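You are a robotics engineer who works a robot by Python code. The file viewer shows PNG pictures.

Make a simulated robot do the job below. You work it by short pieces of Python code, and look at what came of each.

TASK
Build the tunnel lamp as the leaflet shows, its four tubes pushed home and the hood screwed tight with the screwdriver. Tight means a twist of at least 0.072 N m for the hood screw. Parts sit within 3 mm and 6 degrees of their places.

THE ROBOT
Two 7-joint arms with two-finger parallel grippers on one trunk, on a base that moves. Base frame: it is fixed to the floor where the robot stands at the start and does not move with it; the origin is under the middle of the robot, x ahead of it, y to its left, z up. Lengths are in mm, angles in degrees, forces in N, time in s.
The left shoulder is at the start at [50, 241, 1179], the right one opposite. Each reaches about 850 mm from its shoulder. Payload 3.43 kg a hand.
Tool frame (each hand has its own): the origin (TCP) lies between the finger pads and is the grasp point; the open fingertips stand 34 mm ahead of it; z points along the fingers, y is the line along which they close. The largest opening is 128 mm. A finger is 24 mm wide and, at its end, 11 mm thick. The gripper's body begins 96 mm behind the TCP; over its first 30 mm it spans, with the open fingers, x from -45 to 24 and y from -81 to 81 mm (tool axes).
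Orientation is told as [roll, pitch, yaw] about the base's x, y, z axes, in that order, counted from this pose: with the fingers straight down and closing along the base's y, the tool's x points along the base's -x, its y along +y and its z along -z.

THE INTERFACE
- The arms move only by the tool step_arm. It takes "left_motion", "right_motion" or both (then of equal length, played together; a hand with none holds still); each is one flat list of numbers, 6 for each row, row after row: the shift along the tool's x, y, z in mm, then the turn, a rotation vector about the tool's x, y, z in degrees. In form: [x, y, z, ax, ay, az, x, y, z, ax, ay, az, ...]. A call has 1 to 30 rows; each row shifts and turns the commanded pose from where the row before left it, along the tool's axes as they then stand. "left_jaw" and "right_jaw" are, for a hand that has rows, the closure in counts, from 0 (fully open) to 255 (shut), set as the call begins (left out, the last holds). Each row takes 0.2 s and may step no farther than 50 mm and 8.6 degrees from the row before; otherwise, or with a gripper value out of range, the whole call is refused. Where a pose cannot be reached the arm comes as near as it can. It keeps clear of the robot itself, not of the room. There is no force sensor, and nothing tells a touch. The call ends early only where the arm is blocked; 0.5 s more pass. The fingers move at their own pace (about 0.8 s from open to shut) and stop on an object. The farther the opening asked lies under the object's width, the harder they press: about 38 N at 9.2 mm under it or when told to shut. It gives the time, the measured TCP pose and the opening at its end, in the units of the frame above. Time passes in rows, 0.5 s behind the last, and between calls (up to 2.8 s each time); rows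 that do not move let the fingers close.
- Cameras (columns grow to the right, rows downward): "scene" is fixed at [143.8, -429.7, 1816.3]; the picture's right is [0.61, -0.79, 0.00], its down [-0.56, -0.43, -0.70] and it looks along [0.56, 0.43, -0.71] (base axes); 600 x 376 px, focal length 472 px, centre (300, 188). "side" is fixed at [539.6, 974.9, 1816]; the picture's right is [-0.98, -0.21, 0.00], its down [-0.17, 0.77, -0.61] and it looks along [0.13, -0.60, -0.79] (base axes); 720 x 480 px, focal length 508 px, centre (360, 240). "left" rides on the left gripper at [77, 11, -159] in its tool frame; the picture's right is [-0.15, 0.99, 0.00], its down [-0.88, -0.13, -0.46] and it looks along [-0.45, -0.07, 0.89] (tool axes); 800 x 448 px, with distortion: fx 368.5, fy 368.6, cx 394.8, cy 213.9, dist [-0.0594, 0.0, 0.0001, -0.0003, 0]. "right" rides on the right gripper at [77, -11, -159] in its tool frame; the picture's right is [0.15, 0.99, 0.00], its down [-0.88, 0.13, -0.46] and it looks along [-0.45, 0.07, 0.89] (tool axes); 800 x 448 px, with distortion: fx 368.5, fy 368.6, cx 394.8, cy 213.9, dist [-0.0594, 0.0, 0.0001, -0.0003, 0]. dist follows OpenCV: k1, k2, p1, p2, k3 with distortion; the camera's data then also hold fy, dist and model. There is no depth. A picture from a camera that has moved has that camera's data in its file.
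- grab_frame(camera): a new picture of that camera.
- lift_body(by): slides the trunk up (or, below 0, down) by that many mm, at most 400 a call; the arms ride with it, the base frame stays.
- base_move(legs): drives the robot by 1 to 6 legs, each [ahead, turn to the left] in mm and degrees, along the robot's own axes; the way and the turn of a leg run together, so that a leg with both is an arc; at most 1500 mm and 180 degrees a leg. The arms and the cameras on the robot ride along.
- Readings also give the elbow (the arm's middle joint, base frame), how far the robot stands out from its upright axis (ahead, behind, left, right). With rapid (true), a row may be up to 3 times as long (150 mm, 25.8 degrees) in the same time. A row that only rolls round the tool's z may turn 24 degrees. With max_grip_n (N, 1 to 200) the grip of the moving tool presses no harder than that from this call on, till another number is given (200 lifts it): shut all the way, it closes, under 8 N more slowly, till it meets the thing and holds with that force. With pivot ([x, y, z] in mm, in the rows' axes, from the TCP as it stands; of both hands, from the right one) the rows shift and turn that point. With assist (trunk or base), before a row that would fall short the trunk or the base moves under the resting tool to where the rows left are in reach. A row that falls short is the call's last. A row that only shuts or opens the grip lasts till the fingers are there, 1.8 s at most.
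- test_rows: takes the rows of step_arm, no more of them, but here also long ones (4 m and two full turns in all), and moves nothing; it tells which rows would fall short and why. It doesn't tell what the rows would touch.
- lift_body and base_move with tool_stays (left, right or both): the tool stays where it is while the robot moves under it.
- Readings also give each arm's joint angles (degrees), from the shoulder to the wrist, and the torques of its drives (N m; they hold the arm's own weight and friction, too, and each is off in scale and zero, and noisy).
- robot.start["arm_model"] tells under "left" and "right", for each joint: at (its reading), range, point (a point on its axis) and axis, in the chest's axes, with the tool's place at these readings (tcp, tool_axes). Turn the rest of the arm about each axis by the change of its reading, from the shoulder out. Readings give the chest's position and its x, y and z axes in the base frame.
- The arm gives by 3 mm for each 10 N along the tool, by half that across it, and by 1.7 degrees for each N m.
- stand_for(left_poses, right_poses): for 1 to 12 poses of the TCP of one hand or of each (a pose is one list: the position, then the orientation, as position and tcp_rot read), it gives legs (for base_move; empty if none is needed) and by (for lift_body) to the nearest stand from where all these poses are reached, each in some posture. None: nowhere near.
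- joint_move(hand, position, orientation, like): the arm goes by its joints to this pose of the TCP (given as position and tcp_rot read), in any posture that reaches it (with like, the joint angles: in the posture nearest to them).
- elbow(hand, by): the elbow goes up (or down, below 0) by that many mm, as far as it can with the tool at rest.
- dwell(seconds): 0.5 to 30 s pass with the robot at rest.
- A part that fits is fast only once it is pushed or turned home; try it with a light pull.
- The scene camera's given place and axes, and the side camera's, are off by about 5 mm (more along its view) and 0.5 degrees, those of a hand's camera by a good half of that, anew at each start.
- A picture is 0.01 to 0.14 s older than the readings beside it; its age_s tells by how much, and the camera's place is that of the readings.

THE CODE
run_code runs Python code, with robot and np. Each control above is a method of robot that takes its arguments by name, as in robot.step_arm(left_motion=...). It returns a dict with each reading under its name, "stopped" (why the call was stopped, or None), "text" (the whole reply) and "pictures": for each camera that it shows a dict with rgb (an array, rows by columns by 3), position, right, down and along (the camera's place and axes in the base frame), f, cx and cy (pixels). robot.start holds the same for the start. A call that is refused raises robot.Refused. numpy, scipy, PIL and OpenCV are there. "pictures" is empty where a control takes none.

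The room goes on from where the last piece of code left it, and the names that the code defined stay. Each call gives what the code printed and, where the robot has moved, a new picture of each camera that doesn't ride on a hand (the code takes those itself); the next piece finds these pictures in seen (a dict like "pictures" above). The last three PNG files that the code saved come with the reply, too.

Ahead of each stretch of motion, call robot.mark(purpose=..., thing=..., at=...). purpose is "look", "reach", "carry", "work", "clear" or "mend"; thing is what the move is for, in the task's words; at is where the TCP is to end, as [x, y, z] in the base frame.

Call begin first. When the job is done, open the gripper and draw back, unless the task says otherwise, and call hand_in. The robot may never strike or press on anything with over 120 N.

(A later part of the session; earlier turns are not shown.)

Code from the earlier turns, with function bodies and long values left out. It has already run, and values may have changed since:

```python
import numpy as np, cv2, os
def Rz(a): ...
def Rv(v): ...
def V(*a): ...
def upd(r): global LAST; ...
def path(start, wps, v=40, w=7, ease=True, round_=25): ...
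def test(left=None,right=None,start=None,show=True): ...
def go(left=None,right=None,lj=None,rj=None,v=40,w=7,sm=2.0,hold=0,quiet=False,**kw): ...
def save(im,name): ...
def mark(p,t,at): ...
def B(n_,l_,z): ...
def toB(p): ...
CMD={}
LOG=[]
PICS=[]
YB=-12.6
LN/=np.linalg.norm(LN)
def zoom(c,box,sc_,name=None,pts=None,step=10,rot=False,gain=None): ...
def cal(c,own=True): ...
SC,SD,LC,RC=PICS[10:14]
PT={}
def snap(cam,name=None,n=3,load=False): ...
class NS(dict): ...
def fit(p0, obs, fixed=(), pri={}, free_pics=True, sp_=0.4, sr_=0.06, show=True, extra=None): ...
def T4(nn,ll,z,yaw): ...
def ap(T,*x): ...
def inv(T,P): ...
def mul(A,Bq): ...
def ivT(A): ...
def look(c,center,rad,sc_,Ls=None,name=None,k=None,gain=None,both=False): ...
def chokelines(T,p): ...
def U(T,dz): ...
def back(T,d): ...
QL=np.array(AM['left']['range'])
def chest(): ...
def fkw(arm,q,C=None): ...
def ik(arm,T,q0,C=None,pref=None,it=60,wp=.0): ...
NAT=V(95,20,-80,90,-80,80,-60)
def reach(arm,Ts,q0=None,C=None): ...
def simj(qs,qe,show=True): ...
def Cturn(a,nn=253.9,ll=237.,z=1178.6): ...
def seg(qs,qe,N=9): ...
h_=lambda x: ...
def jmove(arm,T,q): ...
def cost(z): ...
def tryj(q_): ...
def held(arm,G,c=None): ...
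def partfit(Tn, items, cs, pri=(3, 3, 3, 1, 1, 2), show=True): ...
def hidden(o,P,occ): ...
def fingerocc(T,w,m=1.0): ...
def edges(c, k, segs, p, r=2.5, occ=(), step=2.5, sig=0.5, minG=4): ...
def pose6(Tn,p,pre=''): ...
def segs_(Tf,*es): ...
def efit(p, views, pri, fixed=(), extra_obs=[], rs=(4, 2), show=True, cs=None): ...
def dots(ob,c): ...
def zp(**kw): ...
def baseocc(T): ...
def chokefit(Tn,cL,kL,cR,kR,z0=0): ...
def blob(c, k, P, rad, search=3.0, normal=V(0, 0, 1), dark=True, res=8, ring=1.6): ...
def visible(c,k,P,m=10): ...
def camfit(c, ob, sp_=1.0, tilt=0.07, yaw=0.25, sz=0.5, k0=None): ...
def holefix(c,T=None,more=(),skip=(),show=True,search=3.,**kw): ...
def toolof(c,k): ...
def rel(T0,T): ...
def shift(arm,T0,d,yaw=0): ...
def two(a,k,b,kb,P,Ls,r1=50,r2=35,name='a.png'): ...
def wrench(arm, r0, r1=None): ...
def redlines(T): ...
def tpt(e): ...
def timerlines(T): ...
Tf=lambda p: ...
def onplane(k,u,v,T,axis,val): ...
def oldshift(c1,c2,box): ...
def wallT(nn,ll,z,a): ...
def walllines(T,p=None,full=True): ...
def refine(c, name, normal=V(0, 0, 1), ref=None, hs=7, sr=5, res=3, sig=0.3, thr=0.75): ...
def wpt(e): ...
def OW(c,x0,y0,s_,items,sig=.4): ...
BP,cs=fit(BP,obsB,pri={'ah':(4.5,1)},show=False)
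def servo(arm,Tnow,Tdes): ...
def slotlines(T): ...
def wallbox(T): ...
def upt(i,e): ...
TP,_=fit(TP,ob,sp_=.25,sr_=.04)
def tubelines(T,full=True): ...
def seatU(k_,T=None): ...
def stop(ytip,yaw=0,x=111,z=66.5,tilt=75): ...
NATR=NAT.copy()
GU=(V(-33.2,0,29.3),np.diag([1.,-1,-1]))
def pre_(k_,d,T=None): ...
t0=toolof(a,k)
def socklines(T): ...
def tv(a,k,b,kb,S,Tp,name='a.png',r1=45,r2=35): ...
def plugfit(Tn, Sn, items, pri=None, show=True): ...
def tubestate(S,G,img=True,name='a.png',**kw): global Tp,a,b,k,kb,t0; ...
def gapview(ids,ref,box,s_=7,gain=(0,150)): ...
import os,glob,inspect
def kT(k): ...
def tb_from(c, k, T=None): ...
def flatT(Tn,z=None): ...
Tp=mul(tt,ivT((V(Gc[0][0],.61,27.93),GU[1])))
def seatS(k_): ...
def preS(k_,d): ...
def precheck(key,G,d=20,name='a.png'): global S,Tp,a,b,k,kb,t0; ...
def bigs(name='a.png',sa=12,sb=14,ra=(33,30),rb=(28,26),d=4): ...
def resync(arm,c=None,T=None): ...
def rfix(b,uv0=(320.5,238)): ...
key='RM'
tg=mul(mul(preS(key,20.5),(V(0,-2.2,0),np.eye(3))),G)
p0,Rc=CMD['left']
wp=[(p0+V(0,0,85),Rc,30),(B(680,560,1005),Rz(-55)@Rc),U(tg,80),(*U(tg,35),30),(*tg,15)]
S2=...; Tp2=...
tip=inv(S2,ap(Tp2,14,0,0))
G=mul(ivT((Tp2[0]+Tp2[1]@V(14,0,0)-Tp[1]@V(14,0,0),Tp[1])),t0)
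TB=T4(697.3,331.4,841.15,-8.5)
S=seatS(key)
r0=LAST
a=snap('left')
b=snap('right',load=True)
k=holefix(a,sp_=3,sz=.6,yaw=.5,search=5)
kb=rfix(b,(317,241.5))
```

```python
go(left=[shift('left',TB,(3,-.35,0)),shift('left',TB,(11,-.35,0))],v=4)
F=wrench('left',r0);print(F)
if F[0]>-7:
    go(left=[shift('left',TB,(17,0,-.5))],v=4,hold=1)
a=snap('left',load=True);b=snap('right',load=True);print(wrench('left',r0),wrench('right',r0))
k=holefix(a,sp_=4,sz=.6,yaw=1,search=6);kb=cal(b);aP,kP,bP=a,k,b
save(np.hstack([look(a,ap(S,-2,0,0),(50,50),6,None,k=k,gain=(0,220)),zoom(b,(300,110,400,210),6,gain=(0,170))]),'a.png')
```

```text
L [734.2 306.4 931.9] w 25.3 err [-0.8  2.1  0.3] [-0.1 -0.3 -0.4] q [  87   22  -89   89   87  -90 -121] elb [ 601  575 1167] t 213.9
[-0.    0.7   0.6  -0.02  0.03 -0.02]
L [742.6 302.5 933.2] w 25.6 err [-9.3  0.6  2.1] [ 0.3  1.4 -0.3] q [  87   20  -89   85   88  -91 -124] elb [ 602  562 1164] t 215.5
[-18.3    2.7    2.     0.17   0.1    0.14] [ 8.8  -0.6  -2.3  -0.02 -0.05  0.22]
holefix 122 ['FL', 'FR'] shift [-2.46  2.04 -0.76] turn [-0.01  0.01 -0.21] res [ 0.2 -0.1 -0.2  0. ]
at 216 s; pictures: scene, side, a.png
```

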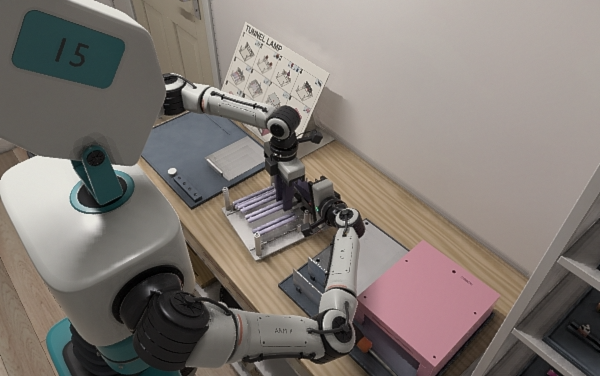

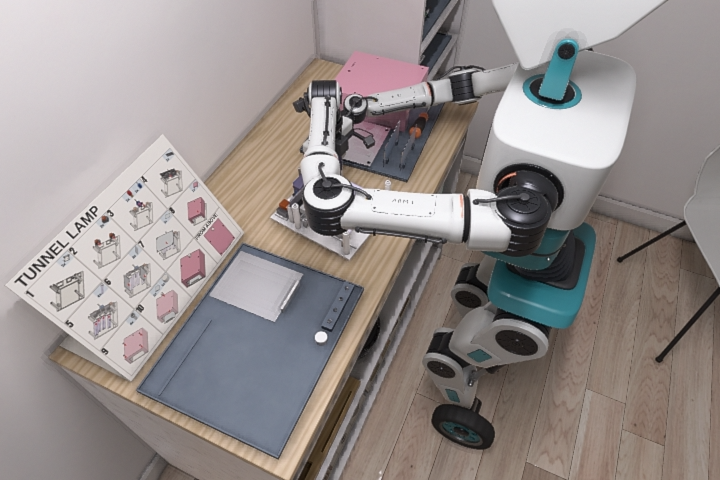

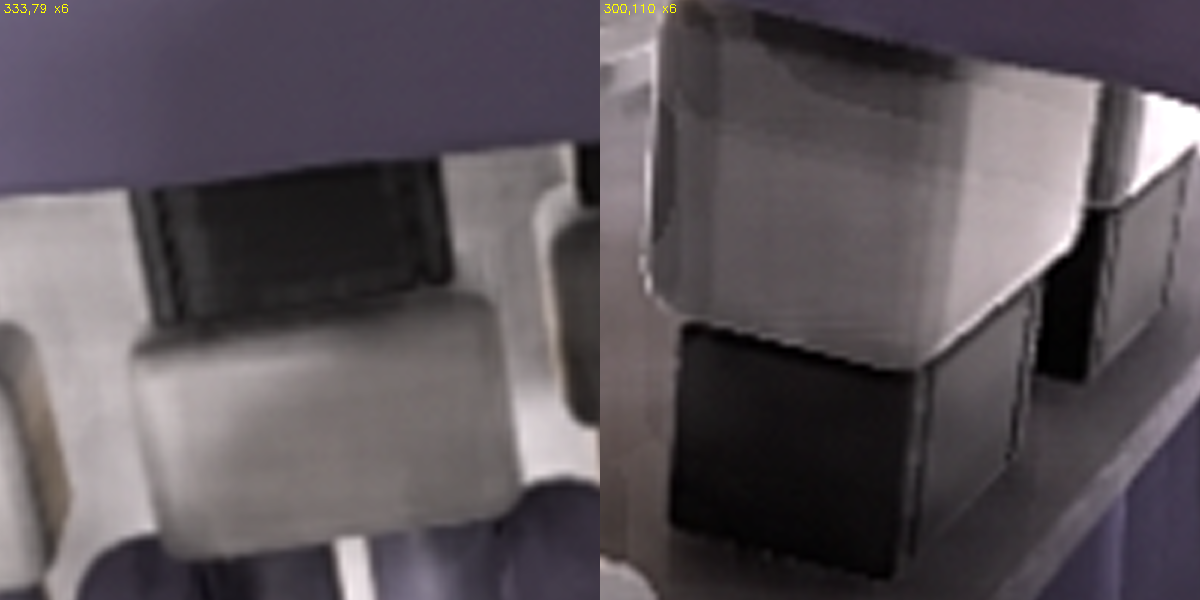

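```python
go(left=[shift('left',TB,(-16,0,0))],v=4,hold=1)
a=snap('left',load=True);b=snap('right',load=True);print(wrench('left',r0),wrench('right',r0))
k=holefix(a,sp_=4,sz=.6,yaw=1,search=6);kb=cal(b);print(flatT(tb_from(a,k)))
save(np.hstack([zoom(bP,(300,110,410,210),6,gain=(0,170)),zoom(b,(300,110,410,210),6,gain=(0,170))]),'a.png')
save(a['rgb'],'b.png')
```

```text
L [738.7 305.6 931.2] w 25.4 err [2.7 1.4 0.1] [-0.2 -0.1 -0.3] q [  88   22  -90   88   88  -89 -122] elb [ 599  575 1172] t 217.0
[ 4.3  -1.2  -1.3   0.    0.07 -0.08] [ 0.    1.9   0.2  -0.09  0.08  0.2 ]
holefix 124 ['FL', 'FR'] shift [ 0.26  0.21 -0.49] turn [-0.    0.   -0.06] res [ 0.1 -0.1 -0.1 -0. ]
[697.02 331.15 841.63  -8.44]
at 217 s; pictures: scene, side, a.png, b.png
```

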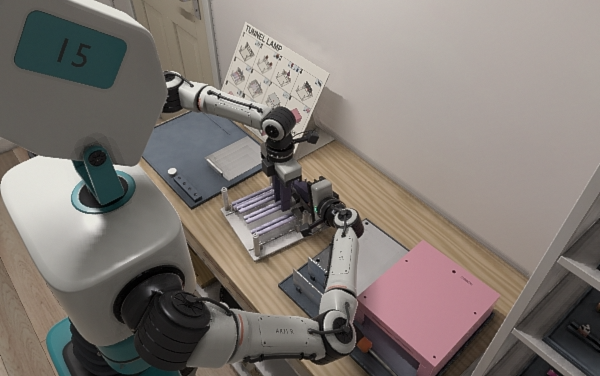

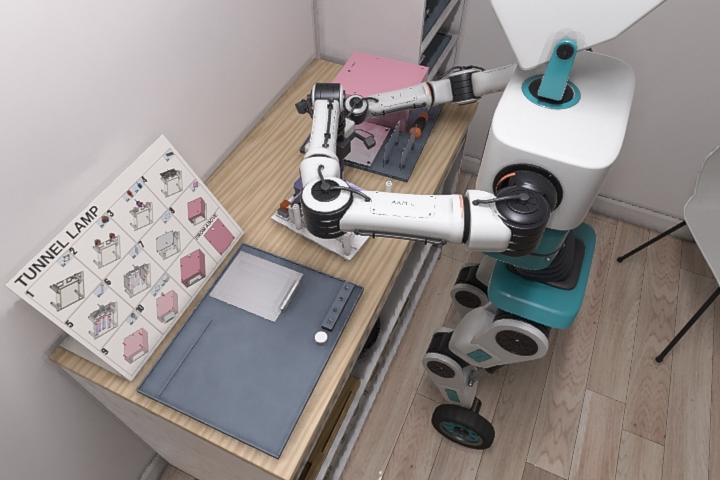

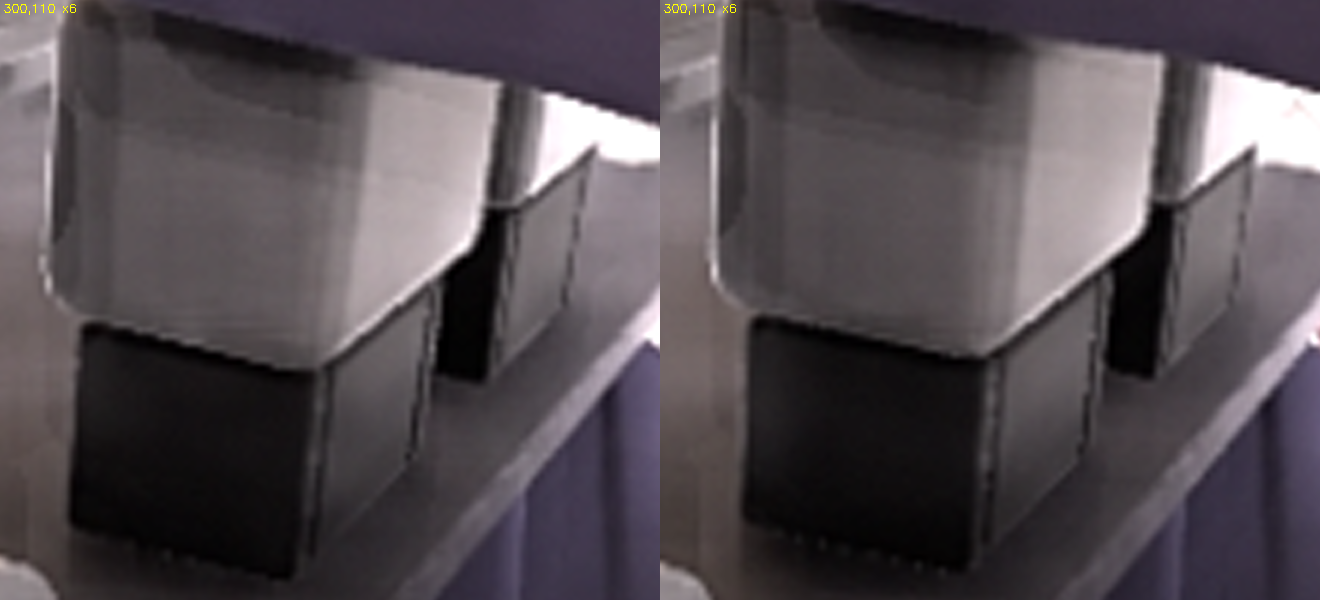

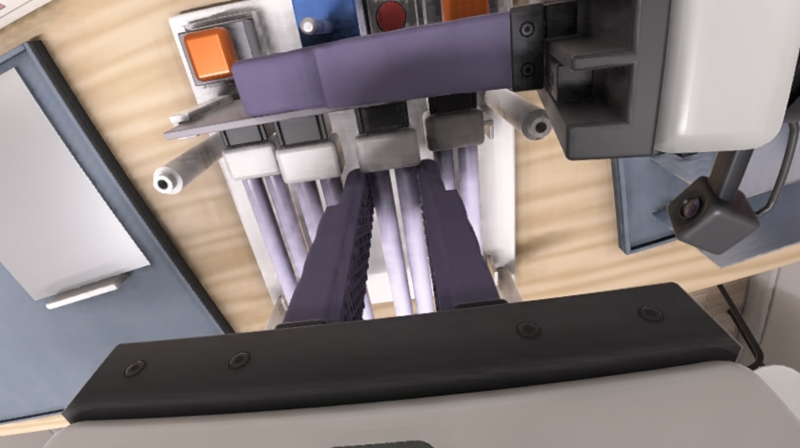

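```python
for c in PICS[:45]:
    print(c['id'],c['cam'],toB(np.array(c['position'])).round(),toB(np.array(c['along'])).round(2))
print(sorted(os.listdir('.')))
print(LN, LC if 'LC' in globals() else None)
```

```text
0 left [ 234.  836. 1298.] [ 0.45  0.09 -0.89]
1 right [ 480.  285. 1325.] [ 0.4   0.21 -0.89]
2 left [ 435.  807. 1298.] [ 0.45 -0.07 -0.89]
3 right [ 483.  208. 1325.] [ 0.45  0.07 -0.89]
4 left [ 808.  675. 1146.] [ 0.98 -0.07 -0.2 ]
5 right [ 673.  283. 1118.] [ 0.67  0.01 -0.74]
6 left [ 761.  675. 1067.] [ 0.98 -0.07 -0.21]
7 left [ 725.  681. 1075.] [ 0.77 -0.07 -0.63]
8 left [ 669.  714. 1125.] [ 0.46 -0.   -0.89]
9 left [ 563.  610. 1099.] [ 0.46  0.   -0.89]
10 scene [ 234. -388. 1816.] [ 0.45  0.54 -0.71]
11 side [ 314. 1069. 1816.] [ 0.26 -0.55 -0.79]
12 left [  53.  597. 1298.] [ 0.46  0.03 -0.89]
13 right [ 229.   21. 1326.] [ 0.43  0.16 -0.89]
14 right [ 643.  218. 1104.] [ 0.67  0.01 -0.74]
15 right [ 660.  218. 1045.] [ 0.67  0.01 -0.74]
16 right [ 655.  218. 1045.] [ 0.67  0.01 -0.74]
17 right [ 495.  239. 1044.] [ 0.67  0.04 -0.74]
18 right [ 748.   52. 1105.] [ 0.14  0.46 -0.88]
19 left [ 581.  630. 1055.] [ 0.45 -0.05 -0.89]
20 left [ 581.  631. 1055.] [ 0.45 -0.06 -0.89]
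21 left [ 614.  691. 1234.] [ 0.45 -0.06 -0.89]
22 left [ 764.  797. 1180.] [ 0.39  0.79 -0.48]
23 left [ 685.  471. 1202.] [ 0.44 -0.13 -0.89]
24 left [ 734.  267. 1071.] [ 0.44 -0.13 -0.89]
25 right [ 749.   52. 1105.] [ 0.14  0.45 -0.88]
26 left [ 737.  265. 1067.] [ 0.44 -0.13 -0.89]
27 right [ 749.   52. 1105.] [ 0.14  0.45 -0.88]
28 left [ 736.  263. 1058.] [ 0.44 -0.13 -0.89]
29 right [ 748.   51. 1105.] [ 0.14  0.45 -0.88]
30 left [ 621.  633. 1054.] [ 0.09 -0.45 -0.89]
31 right [ 749.   51. 1105.] [ 0.14  0.45 -0.88]
32 left [ 753.  406. 1069.] [ 0.44 -0.13 -0.89]
33 right [ 749.   51. 1104.] [ 0.14  0.45 -0.88]
34 left [ 754.  405. 1057.] [ 0.44 -0.13 -0.89]
35 right [ 749.   51. 1105.] [ 0.14  0.45 -0.88]
36 left [ 515.  705. 1081.] [ 0.45 -0.07 -0.89]
37 right [ 749.   51. 1105.] [ 0.14  0.45 -0.88]
38 left [ 515.  706. 1054.] [ 0.45 -0.07 -0.89]
39 left [ 514.  706. 1054.] [ 0.45 -0.07 -0.89]
40 left [ 741.  304. 1074.] [ 0.44 -0.12 -0.89]
41 right [ 749.   51. 1105.] [ 0.14  0.45 -0.88]
42 left [ 743.  303. 1067.] [ 0.44 -0.13 -0.89]
43 right [ 748.   51. 1105.] [ 0.14  0.45 -0.88]
44 left [ 741.  304. 1063.] [ 0.44 -0.13 -0.89]
['.link', '.mark', '.new', '.shown', 'a.png', 'b.png', 'c.png', 'lib.py', 'lib2.py', 'lib3.py', 'lib4.py', 'lib5.py', 'lib6.py', 'lib7.py', 'lib8.py', 'now.json', 'pics', 'printed.txt']
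[-0.84  0.19  0.51] {'position': array([ 181.67,  571.5 , 1298.14]), 'right': array([0.15, 0.99, 0.  ]), 'down': array([ 0.88, -0.13,  0.46]), 'along': array([ 0.45, -0.07, -0.89]), 'f': 368.5, 'cx': 394.8, 'cy': 213.9, 'fy': 368.6, 'dist': array([-0.06,  0.  ,  0.  , -0.  ,  0.  ]), 'model': 'radial', 'age_s': 0.03, 'rgb': array([[[147, 137, 132],
        [147, 137, 132],
        [149, 140, 135],
        ...,
        [163, 143, 126],
        [164, 144, 128],
        [166, 146, 130]],

       [[149, 140, 134],
        [151, 142, 137],
        [152, 143, 138],
        ...,
        [163, 143, 126],
        [161, 141, 124],
        [163, 144, 127]],

       [[155, 145, 140],
        [155, 145, 139],
        [156, 146, 141],
        ...,
        [163, 142, 126],
        [161, 141, 125],
        [164, 145, 128]],

       ...,

       [[255, 201, 220],
        [254, 199, 219],
        [254, 200, 220],
        ...,
        [116, 110, 104],
        [115, 108, 102],
        [116, 110, 103]],

       [[255, 200, 220],
        [253, 198, 218],
        [254, 199, 219],
        ...,
        [116, 109, 103],
        [115, 109, 103],
        [117, 111, 105]],

       [[255, 199, 218],
        [255, 200, 219],
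        [254, 199, 218],
        ...,
        [115, 108, 103],
        [115, 109, 103],
        [116, 110, 103]]], shape=(448, 800, 3), dtype=uint8), 'cam': 'left', 'id': 12, 'w': 128, 'tcp': (array([ 259.6,  560.2, 1140. ]), array([[-1.,  0.,  0.],
       [ 0.,  1.,  0.],
       [-0.,  0., -1.]])), 'cmd': (array([ 259.6,  560.2, 1140. ]), array([[-1.,  0.,  0.],
       [ 0.,  1.,  0.],
       [-0.,  0., -1.]])), 'raw': (array([ 181.4,  571.4, 1297.6]), array([[ 0.15,  0.88,  0.45],
       [ 0.99, -0.13, -0.07],
       [ 0.  ,  0.46, -0.89]])), 'fused': (array([ 259.49,  560.15, 1139.61]), array([[-1., -0.,  0.],
       [-0.,  1., -0.],
       [-0., -0., -1.]]))}
at 217 s; pictures: none, as the robot has not moved
```

```python
save(cv2.resize(PICS[6]['rgb'],None,fx=2,fy=2,interpolation=cv2.INTER_CUBIC),'a.png')
save(np.vstack([PICS[3]['rgb'],PICS[1]['rgb']]),'b.png')
for c in PICS[45:91]:
    if c['cam']=='right': print(c['id'],c['cam'],toB(np.array(c['position'])).round(),toB(np.array(c['along'])).round(2))
save(np.vstack([PICS[13]['rgb'],PICS[17]['rgb']]),'c.png')
```

```text
45 right [ 748.   51. 1105.] [ 0.14  0.45 -0.88]
47 right [ 747.   52. 1105.] [ 0.14  0.45 -0.88]
49 right [ 748.   52. 1104.] [ 0.14  0.45 -0.88]
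51 right [ 748.   52. 1104.] [ 0.14  0.45 -0.88]
53 right [ 747.   52. 1105.] [ 0.14  0.45 -0.88]
55 right [ 747.   52. 1105.] [ 0.14  0.45 -0.88]
57 right [ 749.   52. 1104.] [ 0.14  0.45 -0.88]
59 right [ 747.   52. 1105.] [ 0.15  0.45 -0.88]
61 right [ 746.   52. 1106.] [ 0.15  0.45 -0.88]
66 right [ 748.   52. 1104.] [ 0.14  0.45 -0.88]
68 right [ 748.   51. 1104.] [ 0.14  0.45 -0.88]
70 right [ 747.   52. 1105.] [ 0.14  0.45 -0.88]
73 right [698. 109. 965.] [ 0.56  0.81 -0.16]
75 right [708. 178. 946.] [ 0.56  0.81 -0.16]
78 right [708. 178. 946.] [ 0.56  0.81 -0.16]
82 right [708. 178. 946.] [ 0.56  0.81 -0.16]
84 right [707. 178. 947.] [ 0.56  0.81 -0.16]
86 right [710. 177. 947.] [ 0.57  0.81 -0.16]
88 right [710. 177. 947.] [ 0.56  0.81 -0.16]
90 right [709. 178. 945.] [ 0.56  0.81 -0.16]
at 217 s; pictures: a.png, b.png, c.png
```

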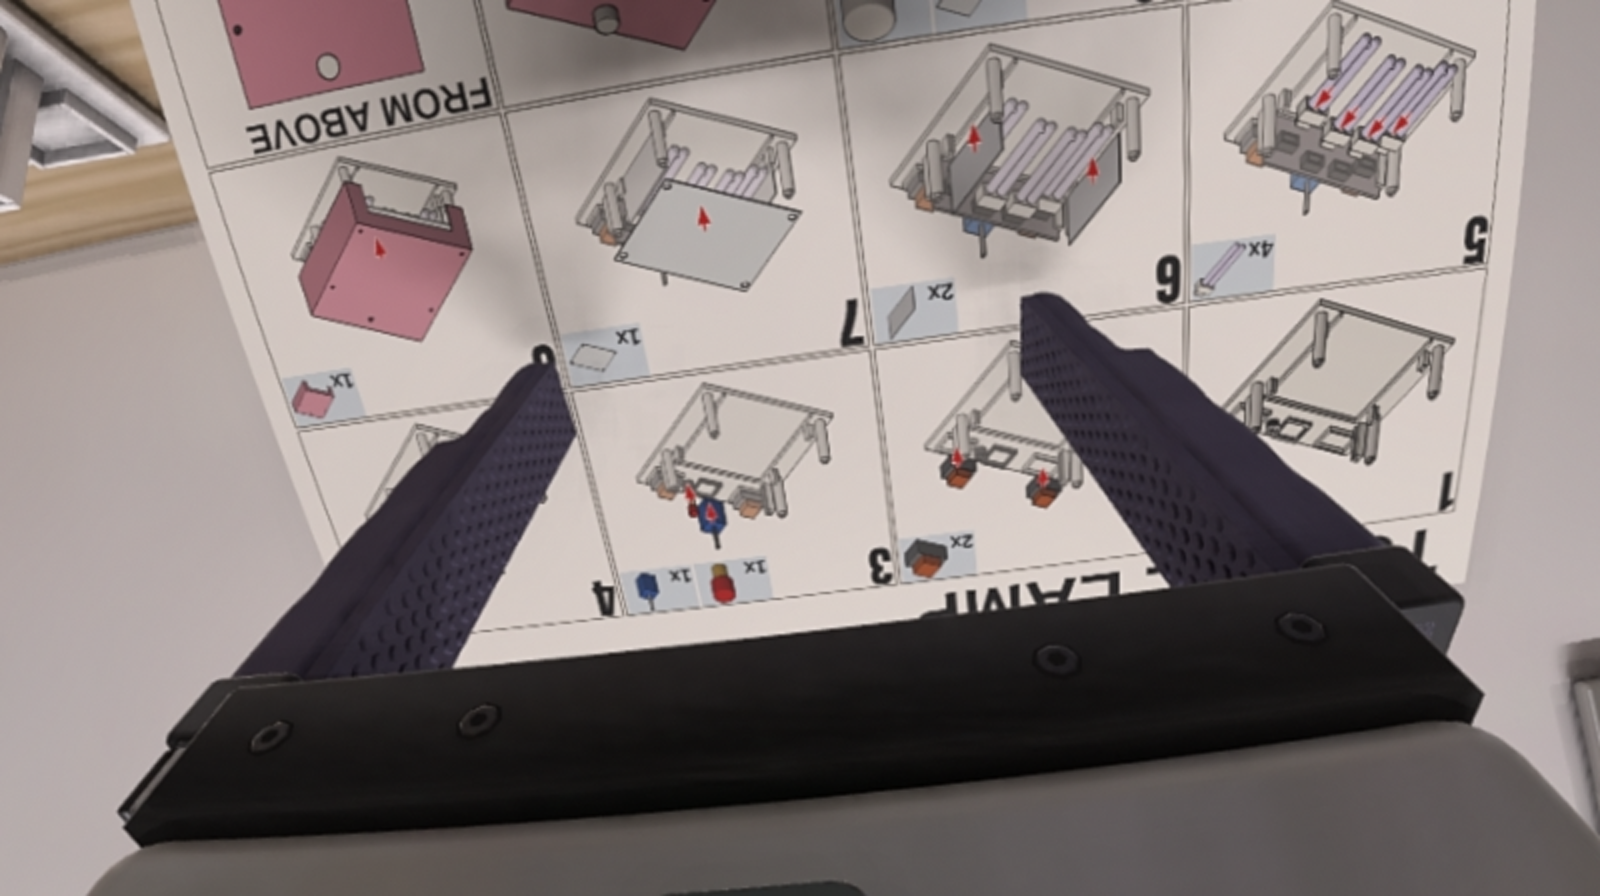

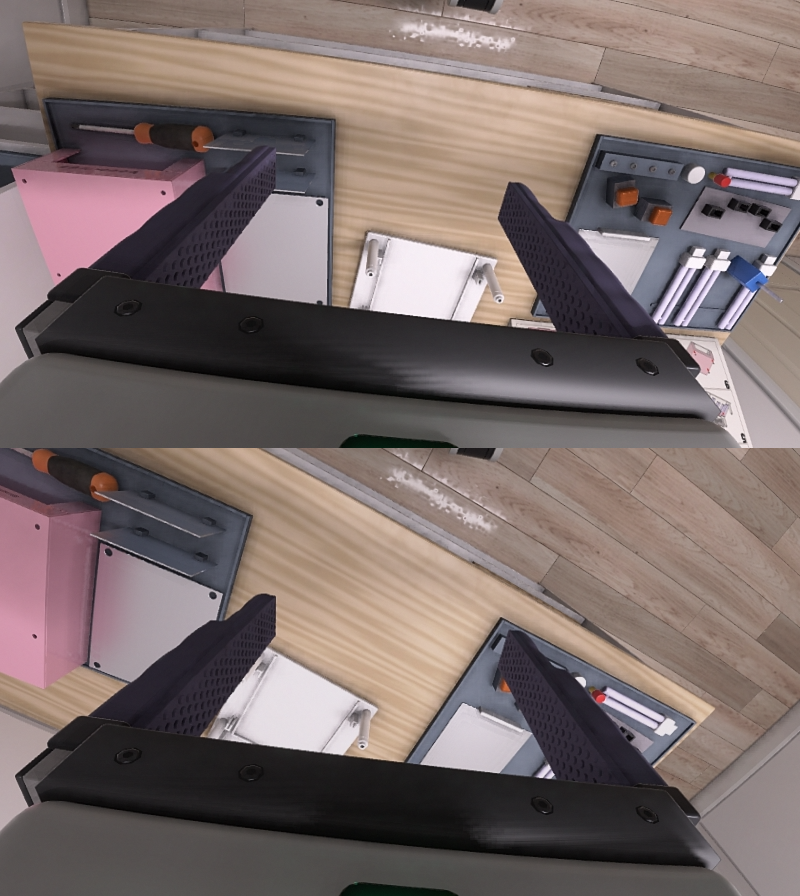

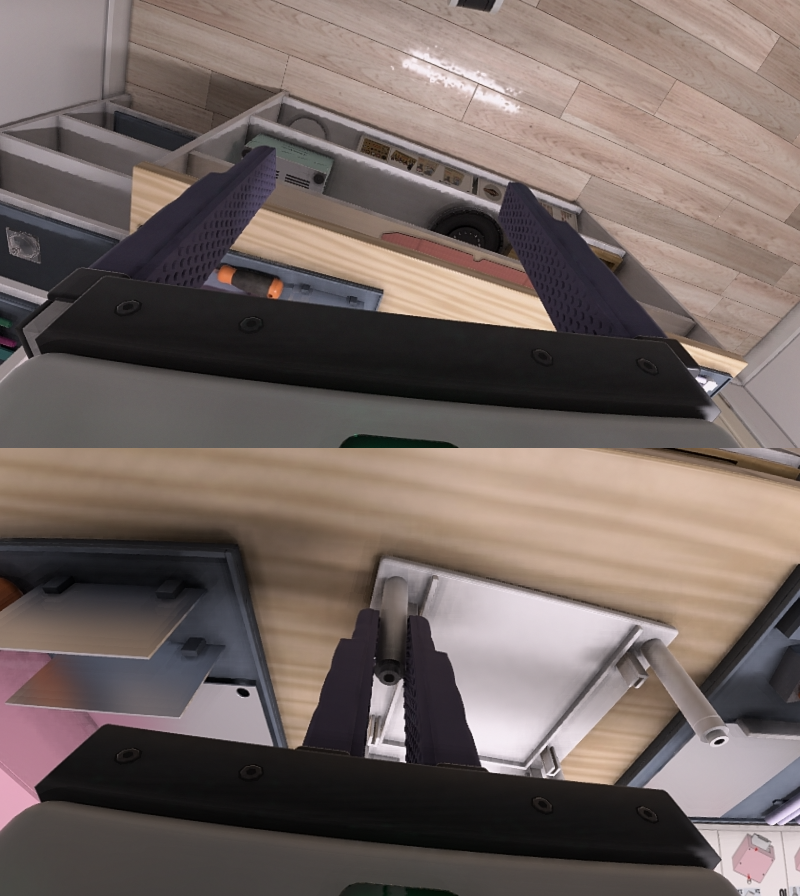

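```python
zoom(PICS[17],(0,110,260,290),5,'a.png');zoom(PICS[1],(60,20,260,160),6,'b.png')
save(np.vstack([PICS[18]['rgb'],PICS[14]['rgb'],PICS[16]['rgb']]),'c.png')
```

```text
at 217 s; pictures: a.png, b.png, c.png
```

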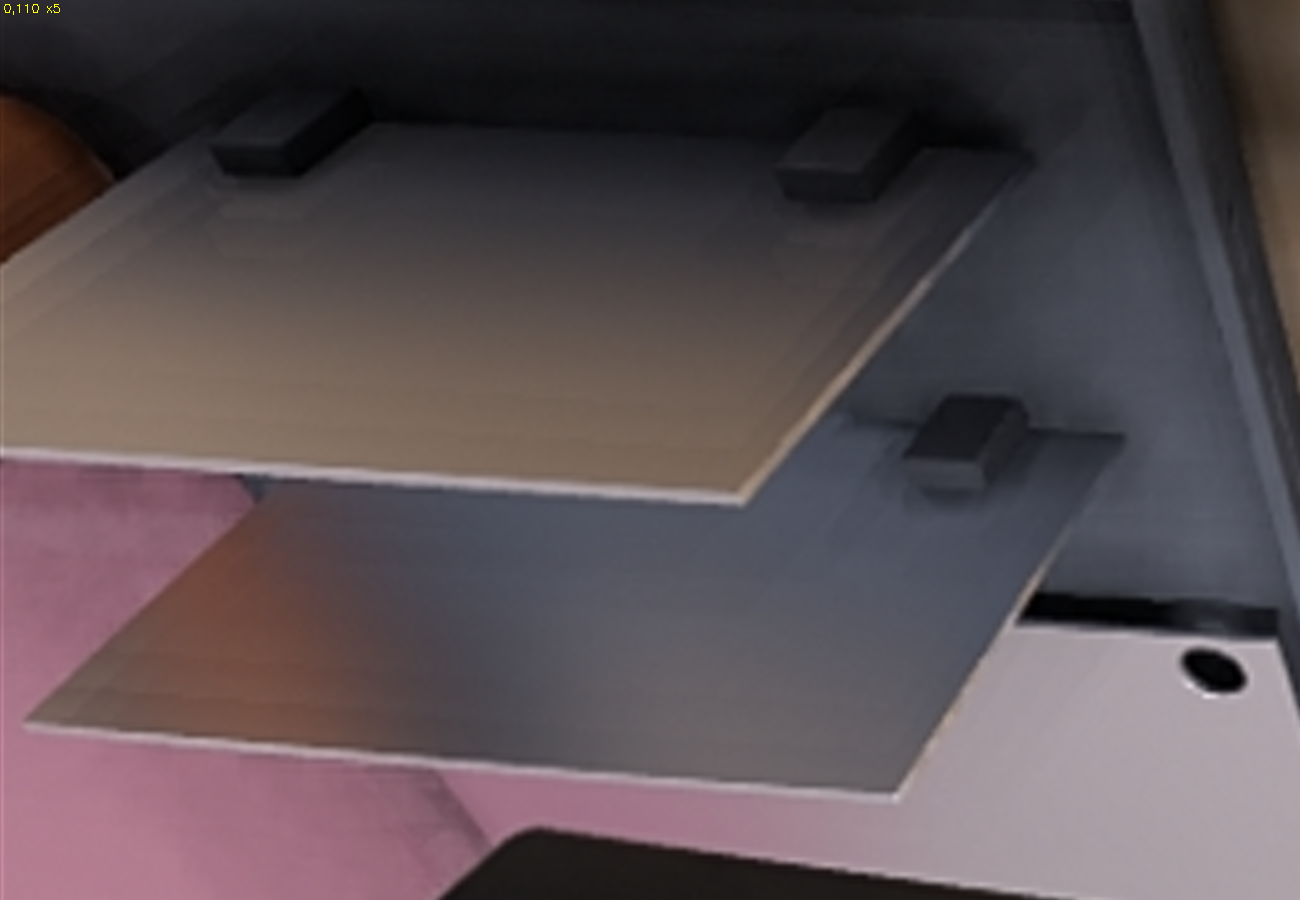

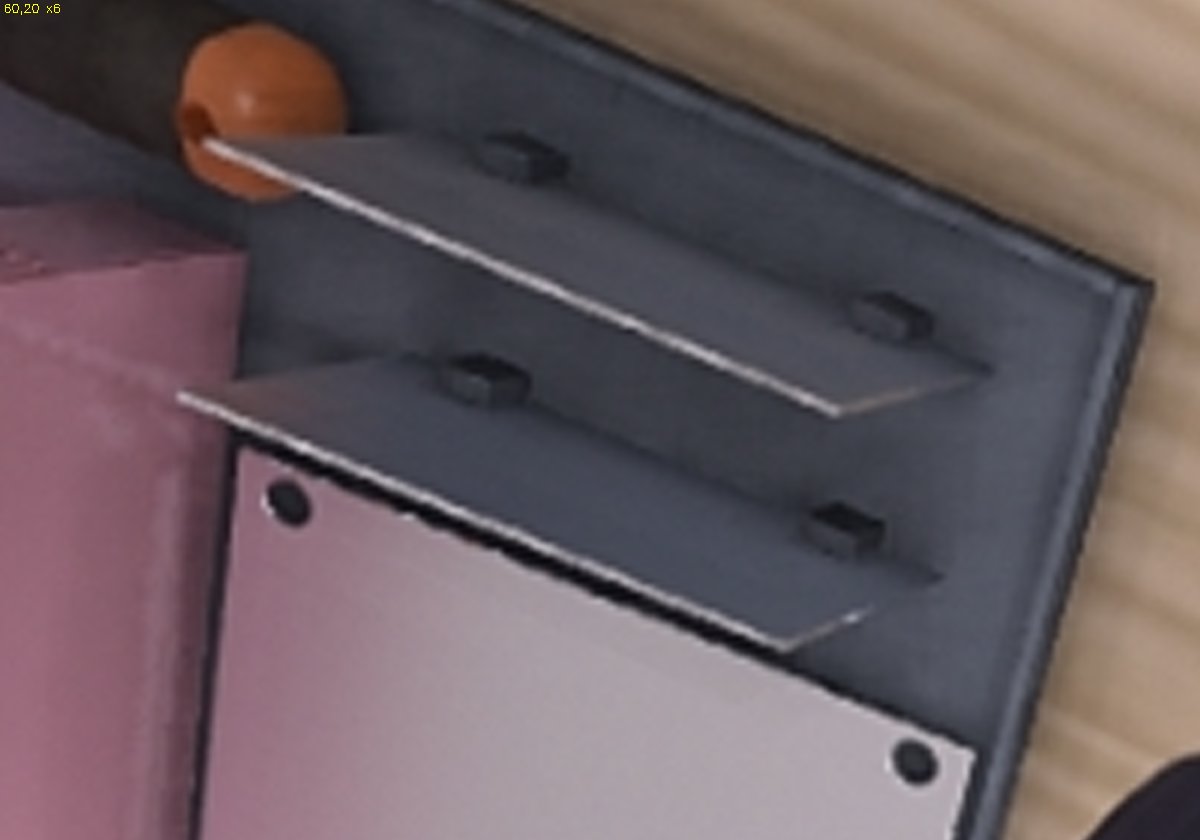

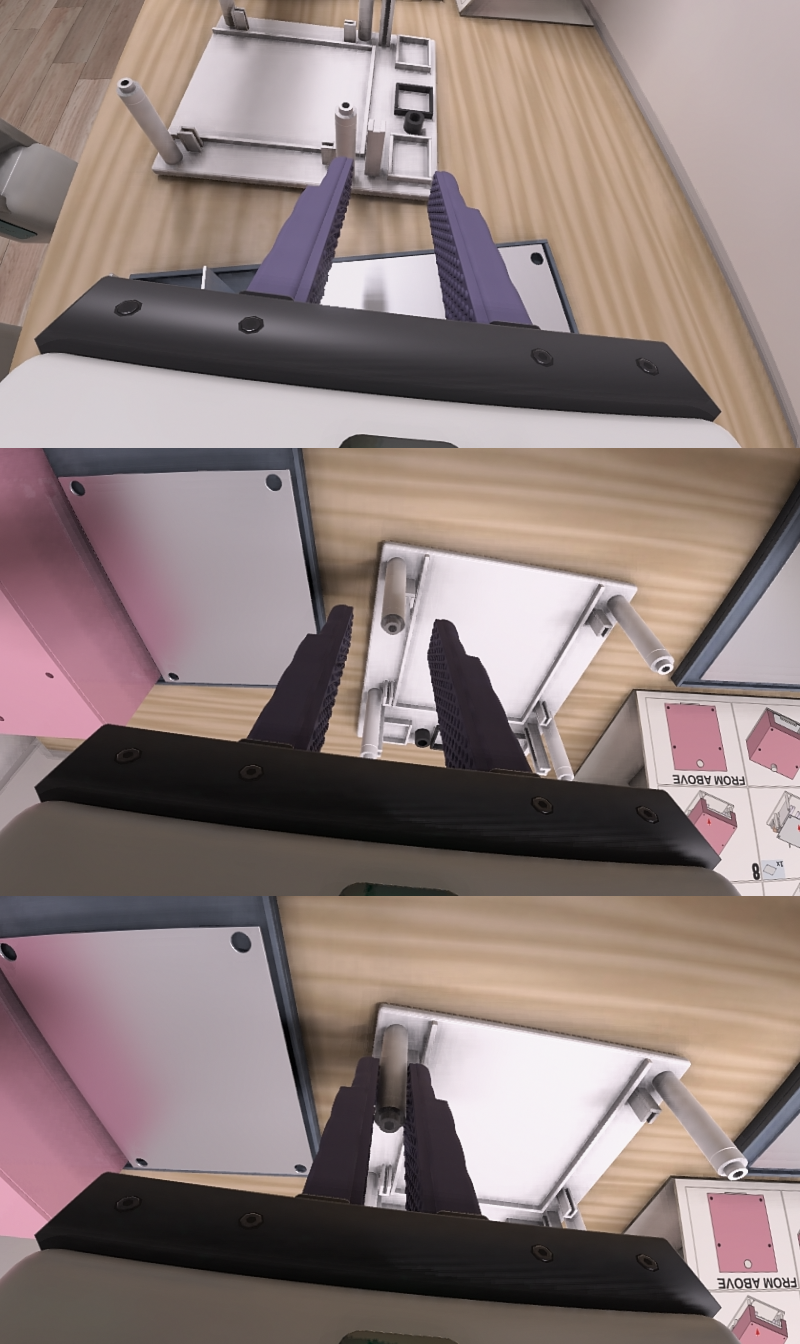

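```python
def sr(key,sx,sz): return lambda p:ap((B(p['n'+key],p['l'+key],p['z0']),Rz(YB+p['a'+key])@Rv([p['u'+key],0,0])),sx*p['Lh'],0,sz*p['Hh'])
ob=[]
for c,x0,y0,s_,L in((PICS[17],0,110,5,[('A',1,1,746,500),('A',1,0,1030,156),('B',1,1,899,798),('B',-1,1,24,722),('B',1,0,1126,436)]),(PICS[1],60,20,6,[('A',-1,1,203,143),('A',1,1,839,414),('A',1,0,993,371),('B',-1,1,178,397),('B',1,1,786,648),('B',1,0,942,576)])):
    ob+=[(c,sr(k_,sx,sz),x0+u/s_,y0+v/s_,.4) for k_,sx,sz,u,v in L]
SRP,cs=fit(NS(nA=640,lA=70,aA=92,uA=0,nB=680,lB=70,aB=92,uB=0,z0=839.3,Lh=60,Hh=72),ob,pri={'z0':(839.3,.5),'uA':(0,2),'uB':(0,2)})
def SRT(key,p=None): p=p or SRP;return (B(p['n'+key],p['l'+key],p['z0']),Rz(YB+p['a'+key])@Rv([p['u'+key],0,0]))
def platel(T,p=None): p=p or SRP;return [np.array([ap(T,x*p.Lh,0,z*p.Hh) for x,z in((-1,0),(1,0),(1,1),(-1,1),(-1,0))])]
Ls=platel(SRT('A'))+platel(SRT('B'))
sd=snap('side');sc=snap('scene')
save(np.hstack([look(PICS[3],B(660,70,880),(80,50),5,Ls),look(sd,B(660,70,880),(40,50),5,Ls)]),'a.png')
print(TP,[k for k in PT if not k.startswith('_')])
```

```text
nA 633.49(0.63), lA 62.52(0.61), aA 92.97(0.26), uA -0.87(0.30), nB 681.26(0.68), lB 65.31(0.62), aB 93.17(0.21), uB -1.07(0.37), z0 839.29(0.48), Lh 59.89(0.22), Hh 70.16(0.37)
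  pic 17 n 5 med 0.32 big []
  pic 1 n 6 med 0.15 big []
{'z': np.float64(847.3255568925753), 'pl': np.float64(14.240395852823152), 'pw': np.float64(9.402263699694135), 'ph': np.float64(3.691305235135563), 'gl': np.float64(144.58582666014314), 'gy': np.float64(7.460171927322583), 'n1': np.float64(720.3184533933116), 'l1': np.float64(732.084657950091), 'a1': np.float64(181.43652516387567), 'n2': np.float64(718.9901502336262), 'l2': np.float64(778.8496603821974), 'a2': np.float64(181.65124210087018), 'n3': np.float64(716.8007837521664), 'l3': np.float64(872.6035178637969), 'a3': np.float64(181.89574462487832)} ['sl_a', 'sl_b', 'wall_c', 'wall_d', 't3a', 't3b', 'ch1c', 'ch1d', 'ch2c', 'tim', 'sl_d', 'wall_a', 'wall_b', 'scr1', 'scr2', 'scr3', 'knob', 'red', 'trNR', 'scr4', 'sl_c', 'pFL', 'pNR', 'pNL', 'pFR', 'bNR', 'bNL', 'rfNL', 'hdNL', 'hdNR', 'hdFL', 'hdFR', 'hdT', 'rfFL']
at 217 s; pictures: a.png
```

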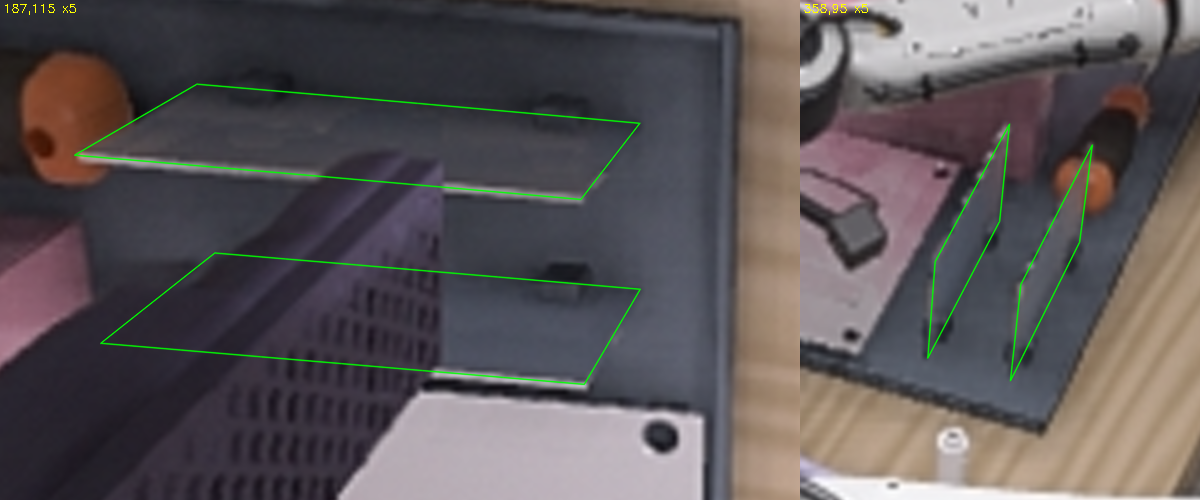

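```python
TB=T4(697.0,331.1,841.15,-8.45)
print(NAT,NATR,QL.T)
GS=(V(0,0,SRP.Hh-17+34),np.diag([1.,-1,-1]))   # tool in the plate's frame, camera toward plate +x
def slot(g,flip=False): return mul(TB,(V(0,g*BP.ky,0),Rz(180) if flip else np.eye(3)))
def reachR(Ts,q0=None,pref=None):
    q=V(*LAST['right_joint angles']) if q0 is None else q0
    for T in Ts:
        q,e,el=ik('right',T,q,None,pref=None if pref is None else np.r_[pref[:6],q[6]],wp=.15);print('  ',toB(T[0]).round(),q.round().astype(int),'miss %.0f'%e,'elbow',el.round())
    return q
p0,Rc=CMD['right']
for nm,Rf in(('cam left',np.eye(3)),('cam right',Rz(180))):
    g=mul(mul(SRT('B'),(V(0,0,0),Rf)),GS);print(nm)
    f,L=path(CMD['right'],[(p0+V(0,0,70),Rc),U(g,70),g]);q=reachR([f(s) for s in np.linspace(0,L,7)],pref=NATR)
    for fl in(False,True):
        t=mul(slot(1,fl),GS);print(' flip',fl);f,L=path(U(g,70),[U(t,70),t]);reachR([f(s) for s in np.linspace(0,L,4)],q,pref=NATR)
```

```text
[ 88.  30. -88.  90.  88. -86.  40.] [ 88.  30. -88.  90.  88. -86.  40.] [[ -66.  -23. -147.    2. -164. -115. -172.]
 [ 170.  147.  147.  144.  164.  115.  172.]]
cam left
   [806. 323. 915.] [  71   23  -98   70   -8   31 -171] miss 68 elbow [ 582. -107. 1084.]
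   [795. 300. 986.] [  92   30 -114   88    4   18 -171] miss 40 elbow [ 584. -141. 1184.]
   [769. 247. 989.] [ 117   28 -137  105   27    6 -171] miss 24 elbow [ 560. -139. 1294.]
   [743. 194. 991.] [ 140   15 -146  115   48    8 -171] miss 93 elbow [ 512.  -75. 1401.]
   [717. 141. 993.] [ 156    1 -146  122   34   19 -135] miss 178 elbow [ 446.    2. 1457.]
   [691.  88. 995.] [ 160   -5 -146  121   12   33 -100] miss 186 elbow [ 425.   34. 1465.]
   [680.  65. 926.] [ 151   -7 -146  121    8   28  -92] miss 206 elbow [ 469.   46. 1440.]
 flip False
   [680.  65. 996.] [ 158   -1 -146  117   -5   39  -80] miss 163 elbow [ 439.   12. 1461.]
   [691. 194. 997.] [ 152  -19 -146  100    9   47  -35] miss 114 elbow [ 455.  109. 1428.]
   [701. 323. 998.] [ 140  -22 -146   73    2   59   21] miss 47 elbow [ 499.  123. 1388.]
   [709. 410. 928.] [ 120  -22 -146   51  -10   62   58] miss 98 elbow [ 559.  123. 1307.]
 flip True
   [680.  65. 996.] [ 158   -1 -146  117   -5   39  -80] miss 163 elbow [ 439.   12. 1461.]
   [691. 198. 997.] [ 148  -13 -146   98   -4   47  -93] miss 71 elbow [ 480.   78. 1424.]
   [702. 331. 998.] [ 137  -22 -146   71   -6   60 -110] miss 24 elbow [ 511.  123. 1375.]
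   [709. 410. 928.] [ 119  -22 -146   51  -13   62 -120] miss 99 elbow [ 561.  123. 1302.]
cam right
   [806. 323. 915.] [  71   23  -98   70   -8   31 -171] miss 68 elbow [ 582. -107. 1084.]
   [794. 297. 987.] [  89   27 -109   77   -6   36 -171] miss 59 elbow [ 590. -127. 1168.]
   [768. 246. 989.] [  98   28 -115   77  -17   51 -171] miss 72 elbow [ 585. -134. 1212.]
   [743. 194. 991.] [ 106   29 -118   80  -30   62 -171] miss 90 elbow [ 576. -140. 1249.]
   [717. 142. 993.] [ 115   31 -122   89  -42   66 -171] miss 110 elbow [ 558. -148. 1288.]
   [692.  91. 995.] [ 127   32 -130  103  -54   65 -171] miss 128 elbow [ 530. -154. 1333.]
   [680.  65. 926.] [ 131   24 -146  112  -61   47 -171] miss 133 elbow [ 535. -118. 1356.]
 flip False
   [680.  65. 996.] [ 135   31 -136  111  -59   62 -171] miss 136 elbow [ 510. -151. 1362.]
   [691. 198. 997.] [ 121   14 -119   97  -61   68 -171] miss 189 elbow [ 570.  -62. 1331.]
   [702. 331. 998.] [ 112   -8 -110   71  -61   77 -171] miss 274 elbow [ 590.   56. 1290.]
   [709. 410. 928.] [ 102  -22 -116   45  -60   77 -171] miss 358 elbow [ 582.  129. 1228.]
 flip True
   [680.  65. 996.] [ 135   31 -136  111  -59   62 -171] miss 136 elbow [ 510. -151. 1362.]
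   [691. 194. 997.] [ 141   -3 -145   97  -26   50 -171] miss 52 elbow [ 513.   25. 1410.]
   [701. 323. 998.] [ 139  -22 -146   73   -2   59 -156] miss 31 elbow [ 504.  123. 1383.]
   [709. 410. 928.] [ 120  -22 -146   51  -10   62 -122] miss 98 elbow [ 559.  123. 1307.]
at 217 s; pictures: none, as the robot has not moved
```

```python
NATR=V(85,30,-88,90,-85,85,0)
def Rb(az,tilt=0,taz=0):
    # tool down with the camera toward bench azimuth az; fingertips lean by tilt toward azimuth taz
    R=Rz(YB+az)@np.diag([1.,-1,-1]);ax=Rz(YB+taz)@V(0,-1,0);return Rv(ax*tilt)@R
q0=V(85,30,-88,90,-85,85,0)
for az in(-180,-135,-90,-45,0,45,90,135):
    print(az,end='');reachR([(B(680,65,926),Rb(az))],V(85,30,-88,90,-85,85,((az+180+180)%360-180)*0.),pref=NATR)
for az in(-8,172):
    print(az,end='');reachR([(B(709,410,928),Rb(az))],V(85,0,-88,70,-85,85,0),pref=NATR)
print([ (l_['right_joint angles'],l_['right_tcp_rot']) for l_ in LOG if 'right_joint angles' in l_][60])
```

```text
-180   [680.  65. 926.] [  89   44  -92  110  -92   88 -113] miss 0 elbow [ 543. -203. 1174.]
-135   [680.  65. 926.] [  89   44  -92  110  -92   88 -158] miss 0 elbow [ 544. -203. 1175.]
-90   [680.  65. 926.] [ 86  44 -88 110 -93  90 157] miss 0 elbow [ 543. -203. 1163.]
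-45   [680.  65. 926.] [ 87  44 -89 110 -93  89 112] miss 0 elbow [ 543. -203. 1166.]
0   [680.  65. 926.] [ 87  44 -90 110 -93  89  67] miss 0 elbow [ 543. -203. 1169.]
45   [680.  65. 926.] [ 88  44 -91 110 -92  88  22] miss 0 elbow [ 543. -203. 1171.]
90   [680.  65. 926.] [ 88  44 -91 110 -92  88 -23] miss 0 elbow [ 543. -203. 1172.]
135   [680.  65. 926.] [ 88  44 -91 110 -92  88 -68] miss 0 elbow [ 543. -203. 1173.]
-8   [709. 410. 928.] [ 89 -22 -92  46 -90  88  77] miss 13 elbow [ 585.  131. 1174.]
172   [709. 410. 928.] [  89  -22  -92   46  -90   88 -103] miss 13 elbow [ 585.  131. 1174.]
([71.5, 51.9, -80.6, 93.1, -56.5, 47.5, -59.3], [-0.3, 55.1, -112.6])
at 217 s; pictures: none, as the robot has not moved
```

```python
zoom(SC,(330,130,600,376),4,'a.png');zoom(PICS[3],(0,0,230,290),4,'b.png');zoom(SD,(300,0,500,190),5,'c.png')
print(SC['id'],SD['id'],{k:toB(PT[k]).round(1) for k in('hdNL','hdNR','hdFL','hdFR','hdT','rfNL','rfFL','trNR')})
```

```text
10 11 {'hdNL': array([696.6, -44.3, 922.7]), 'hdNR': array([ 707.8, -229.1,  922.7]), 'hdFL': array([840.9, -37.5, 922.7]), 'hdFR': array([ 850.8, -220.9,  922.7]), 'hdT': array([ 902.3, -125.5,  922.7]), 'rfNL': array([718.9, 135. , 848.1]), 'rfFL': array([902.4, 145. , 848.1]), 'trNR': array([564.8, 501.5, 840.6])}
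at 217 s; pictures: a.png, b.png, c.png
```

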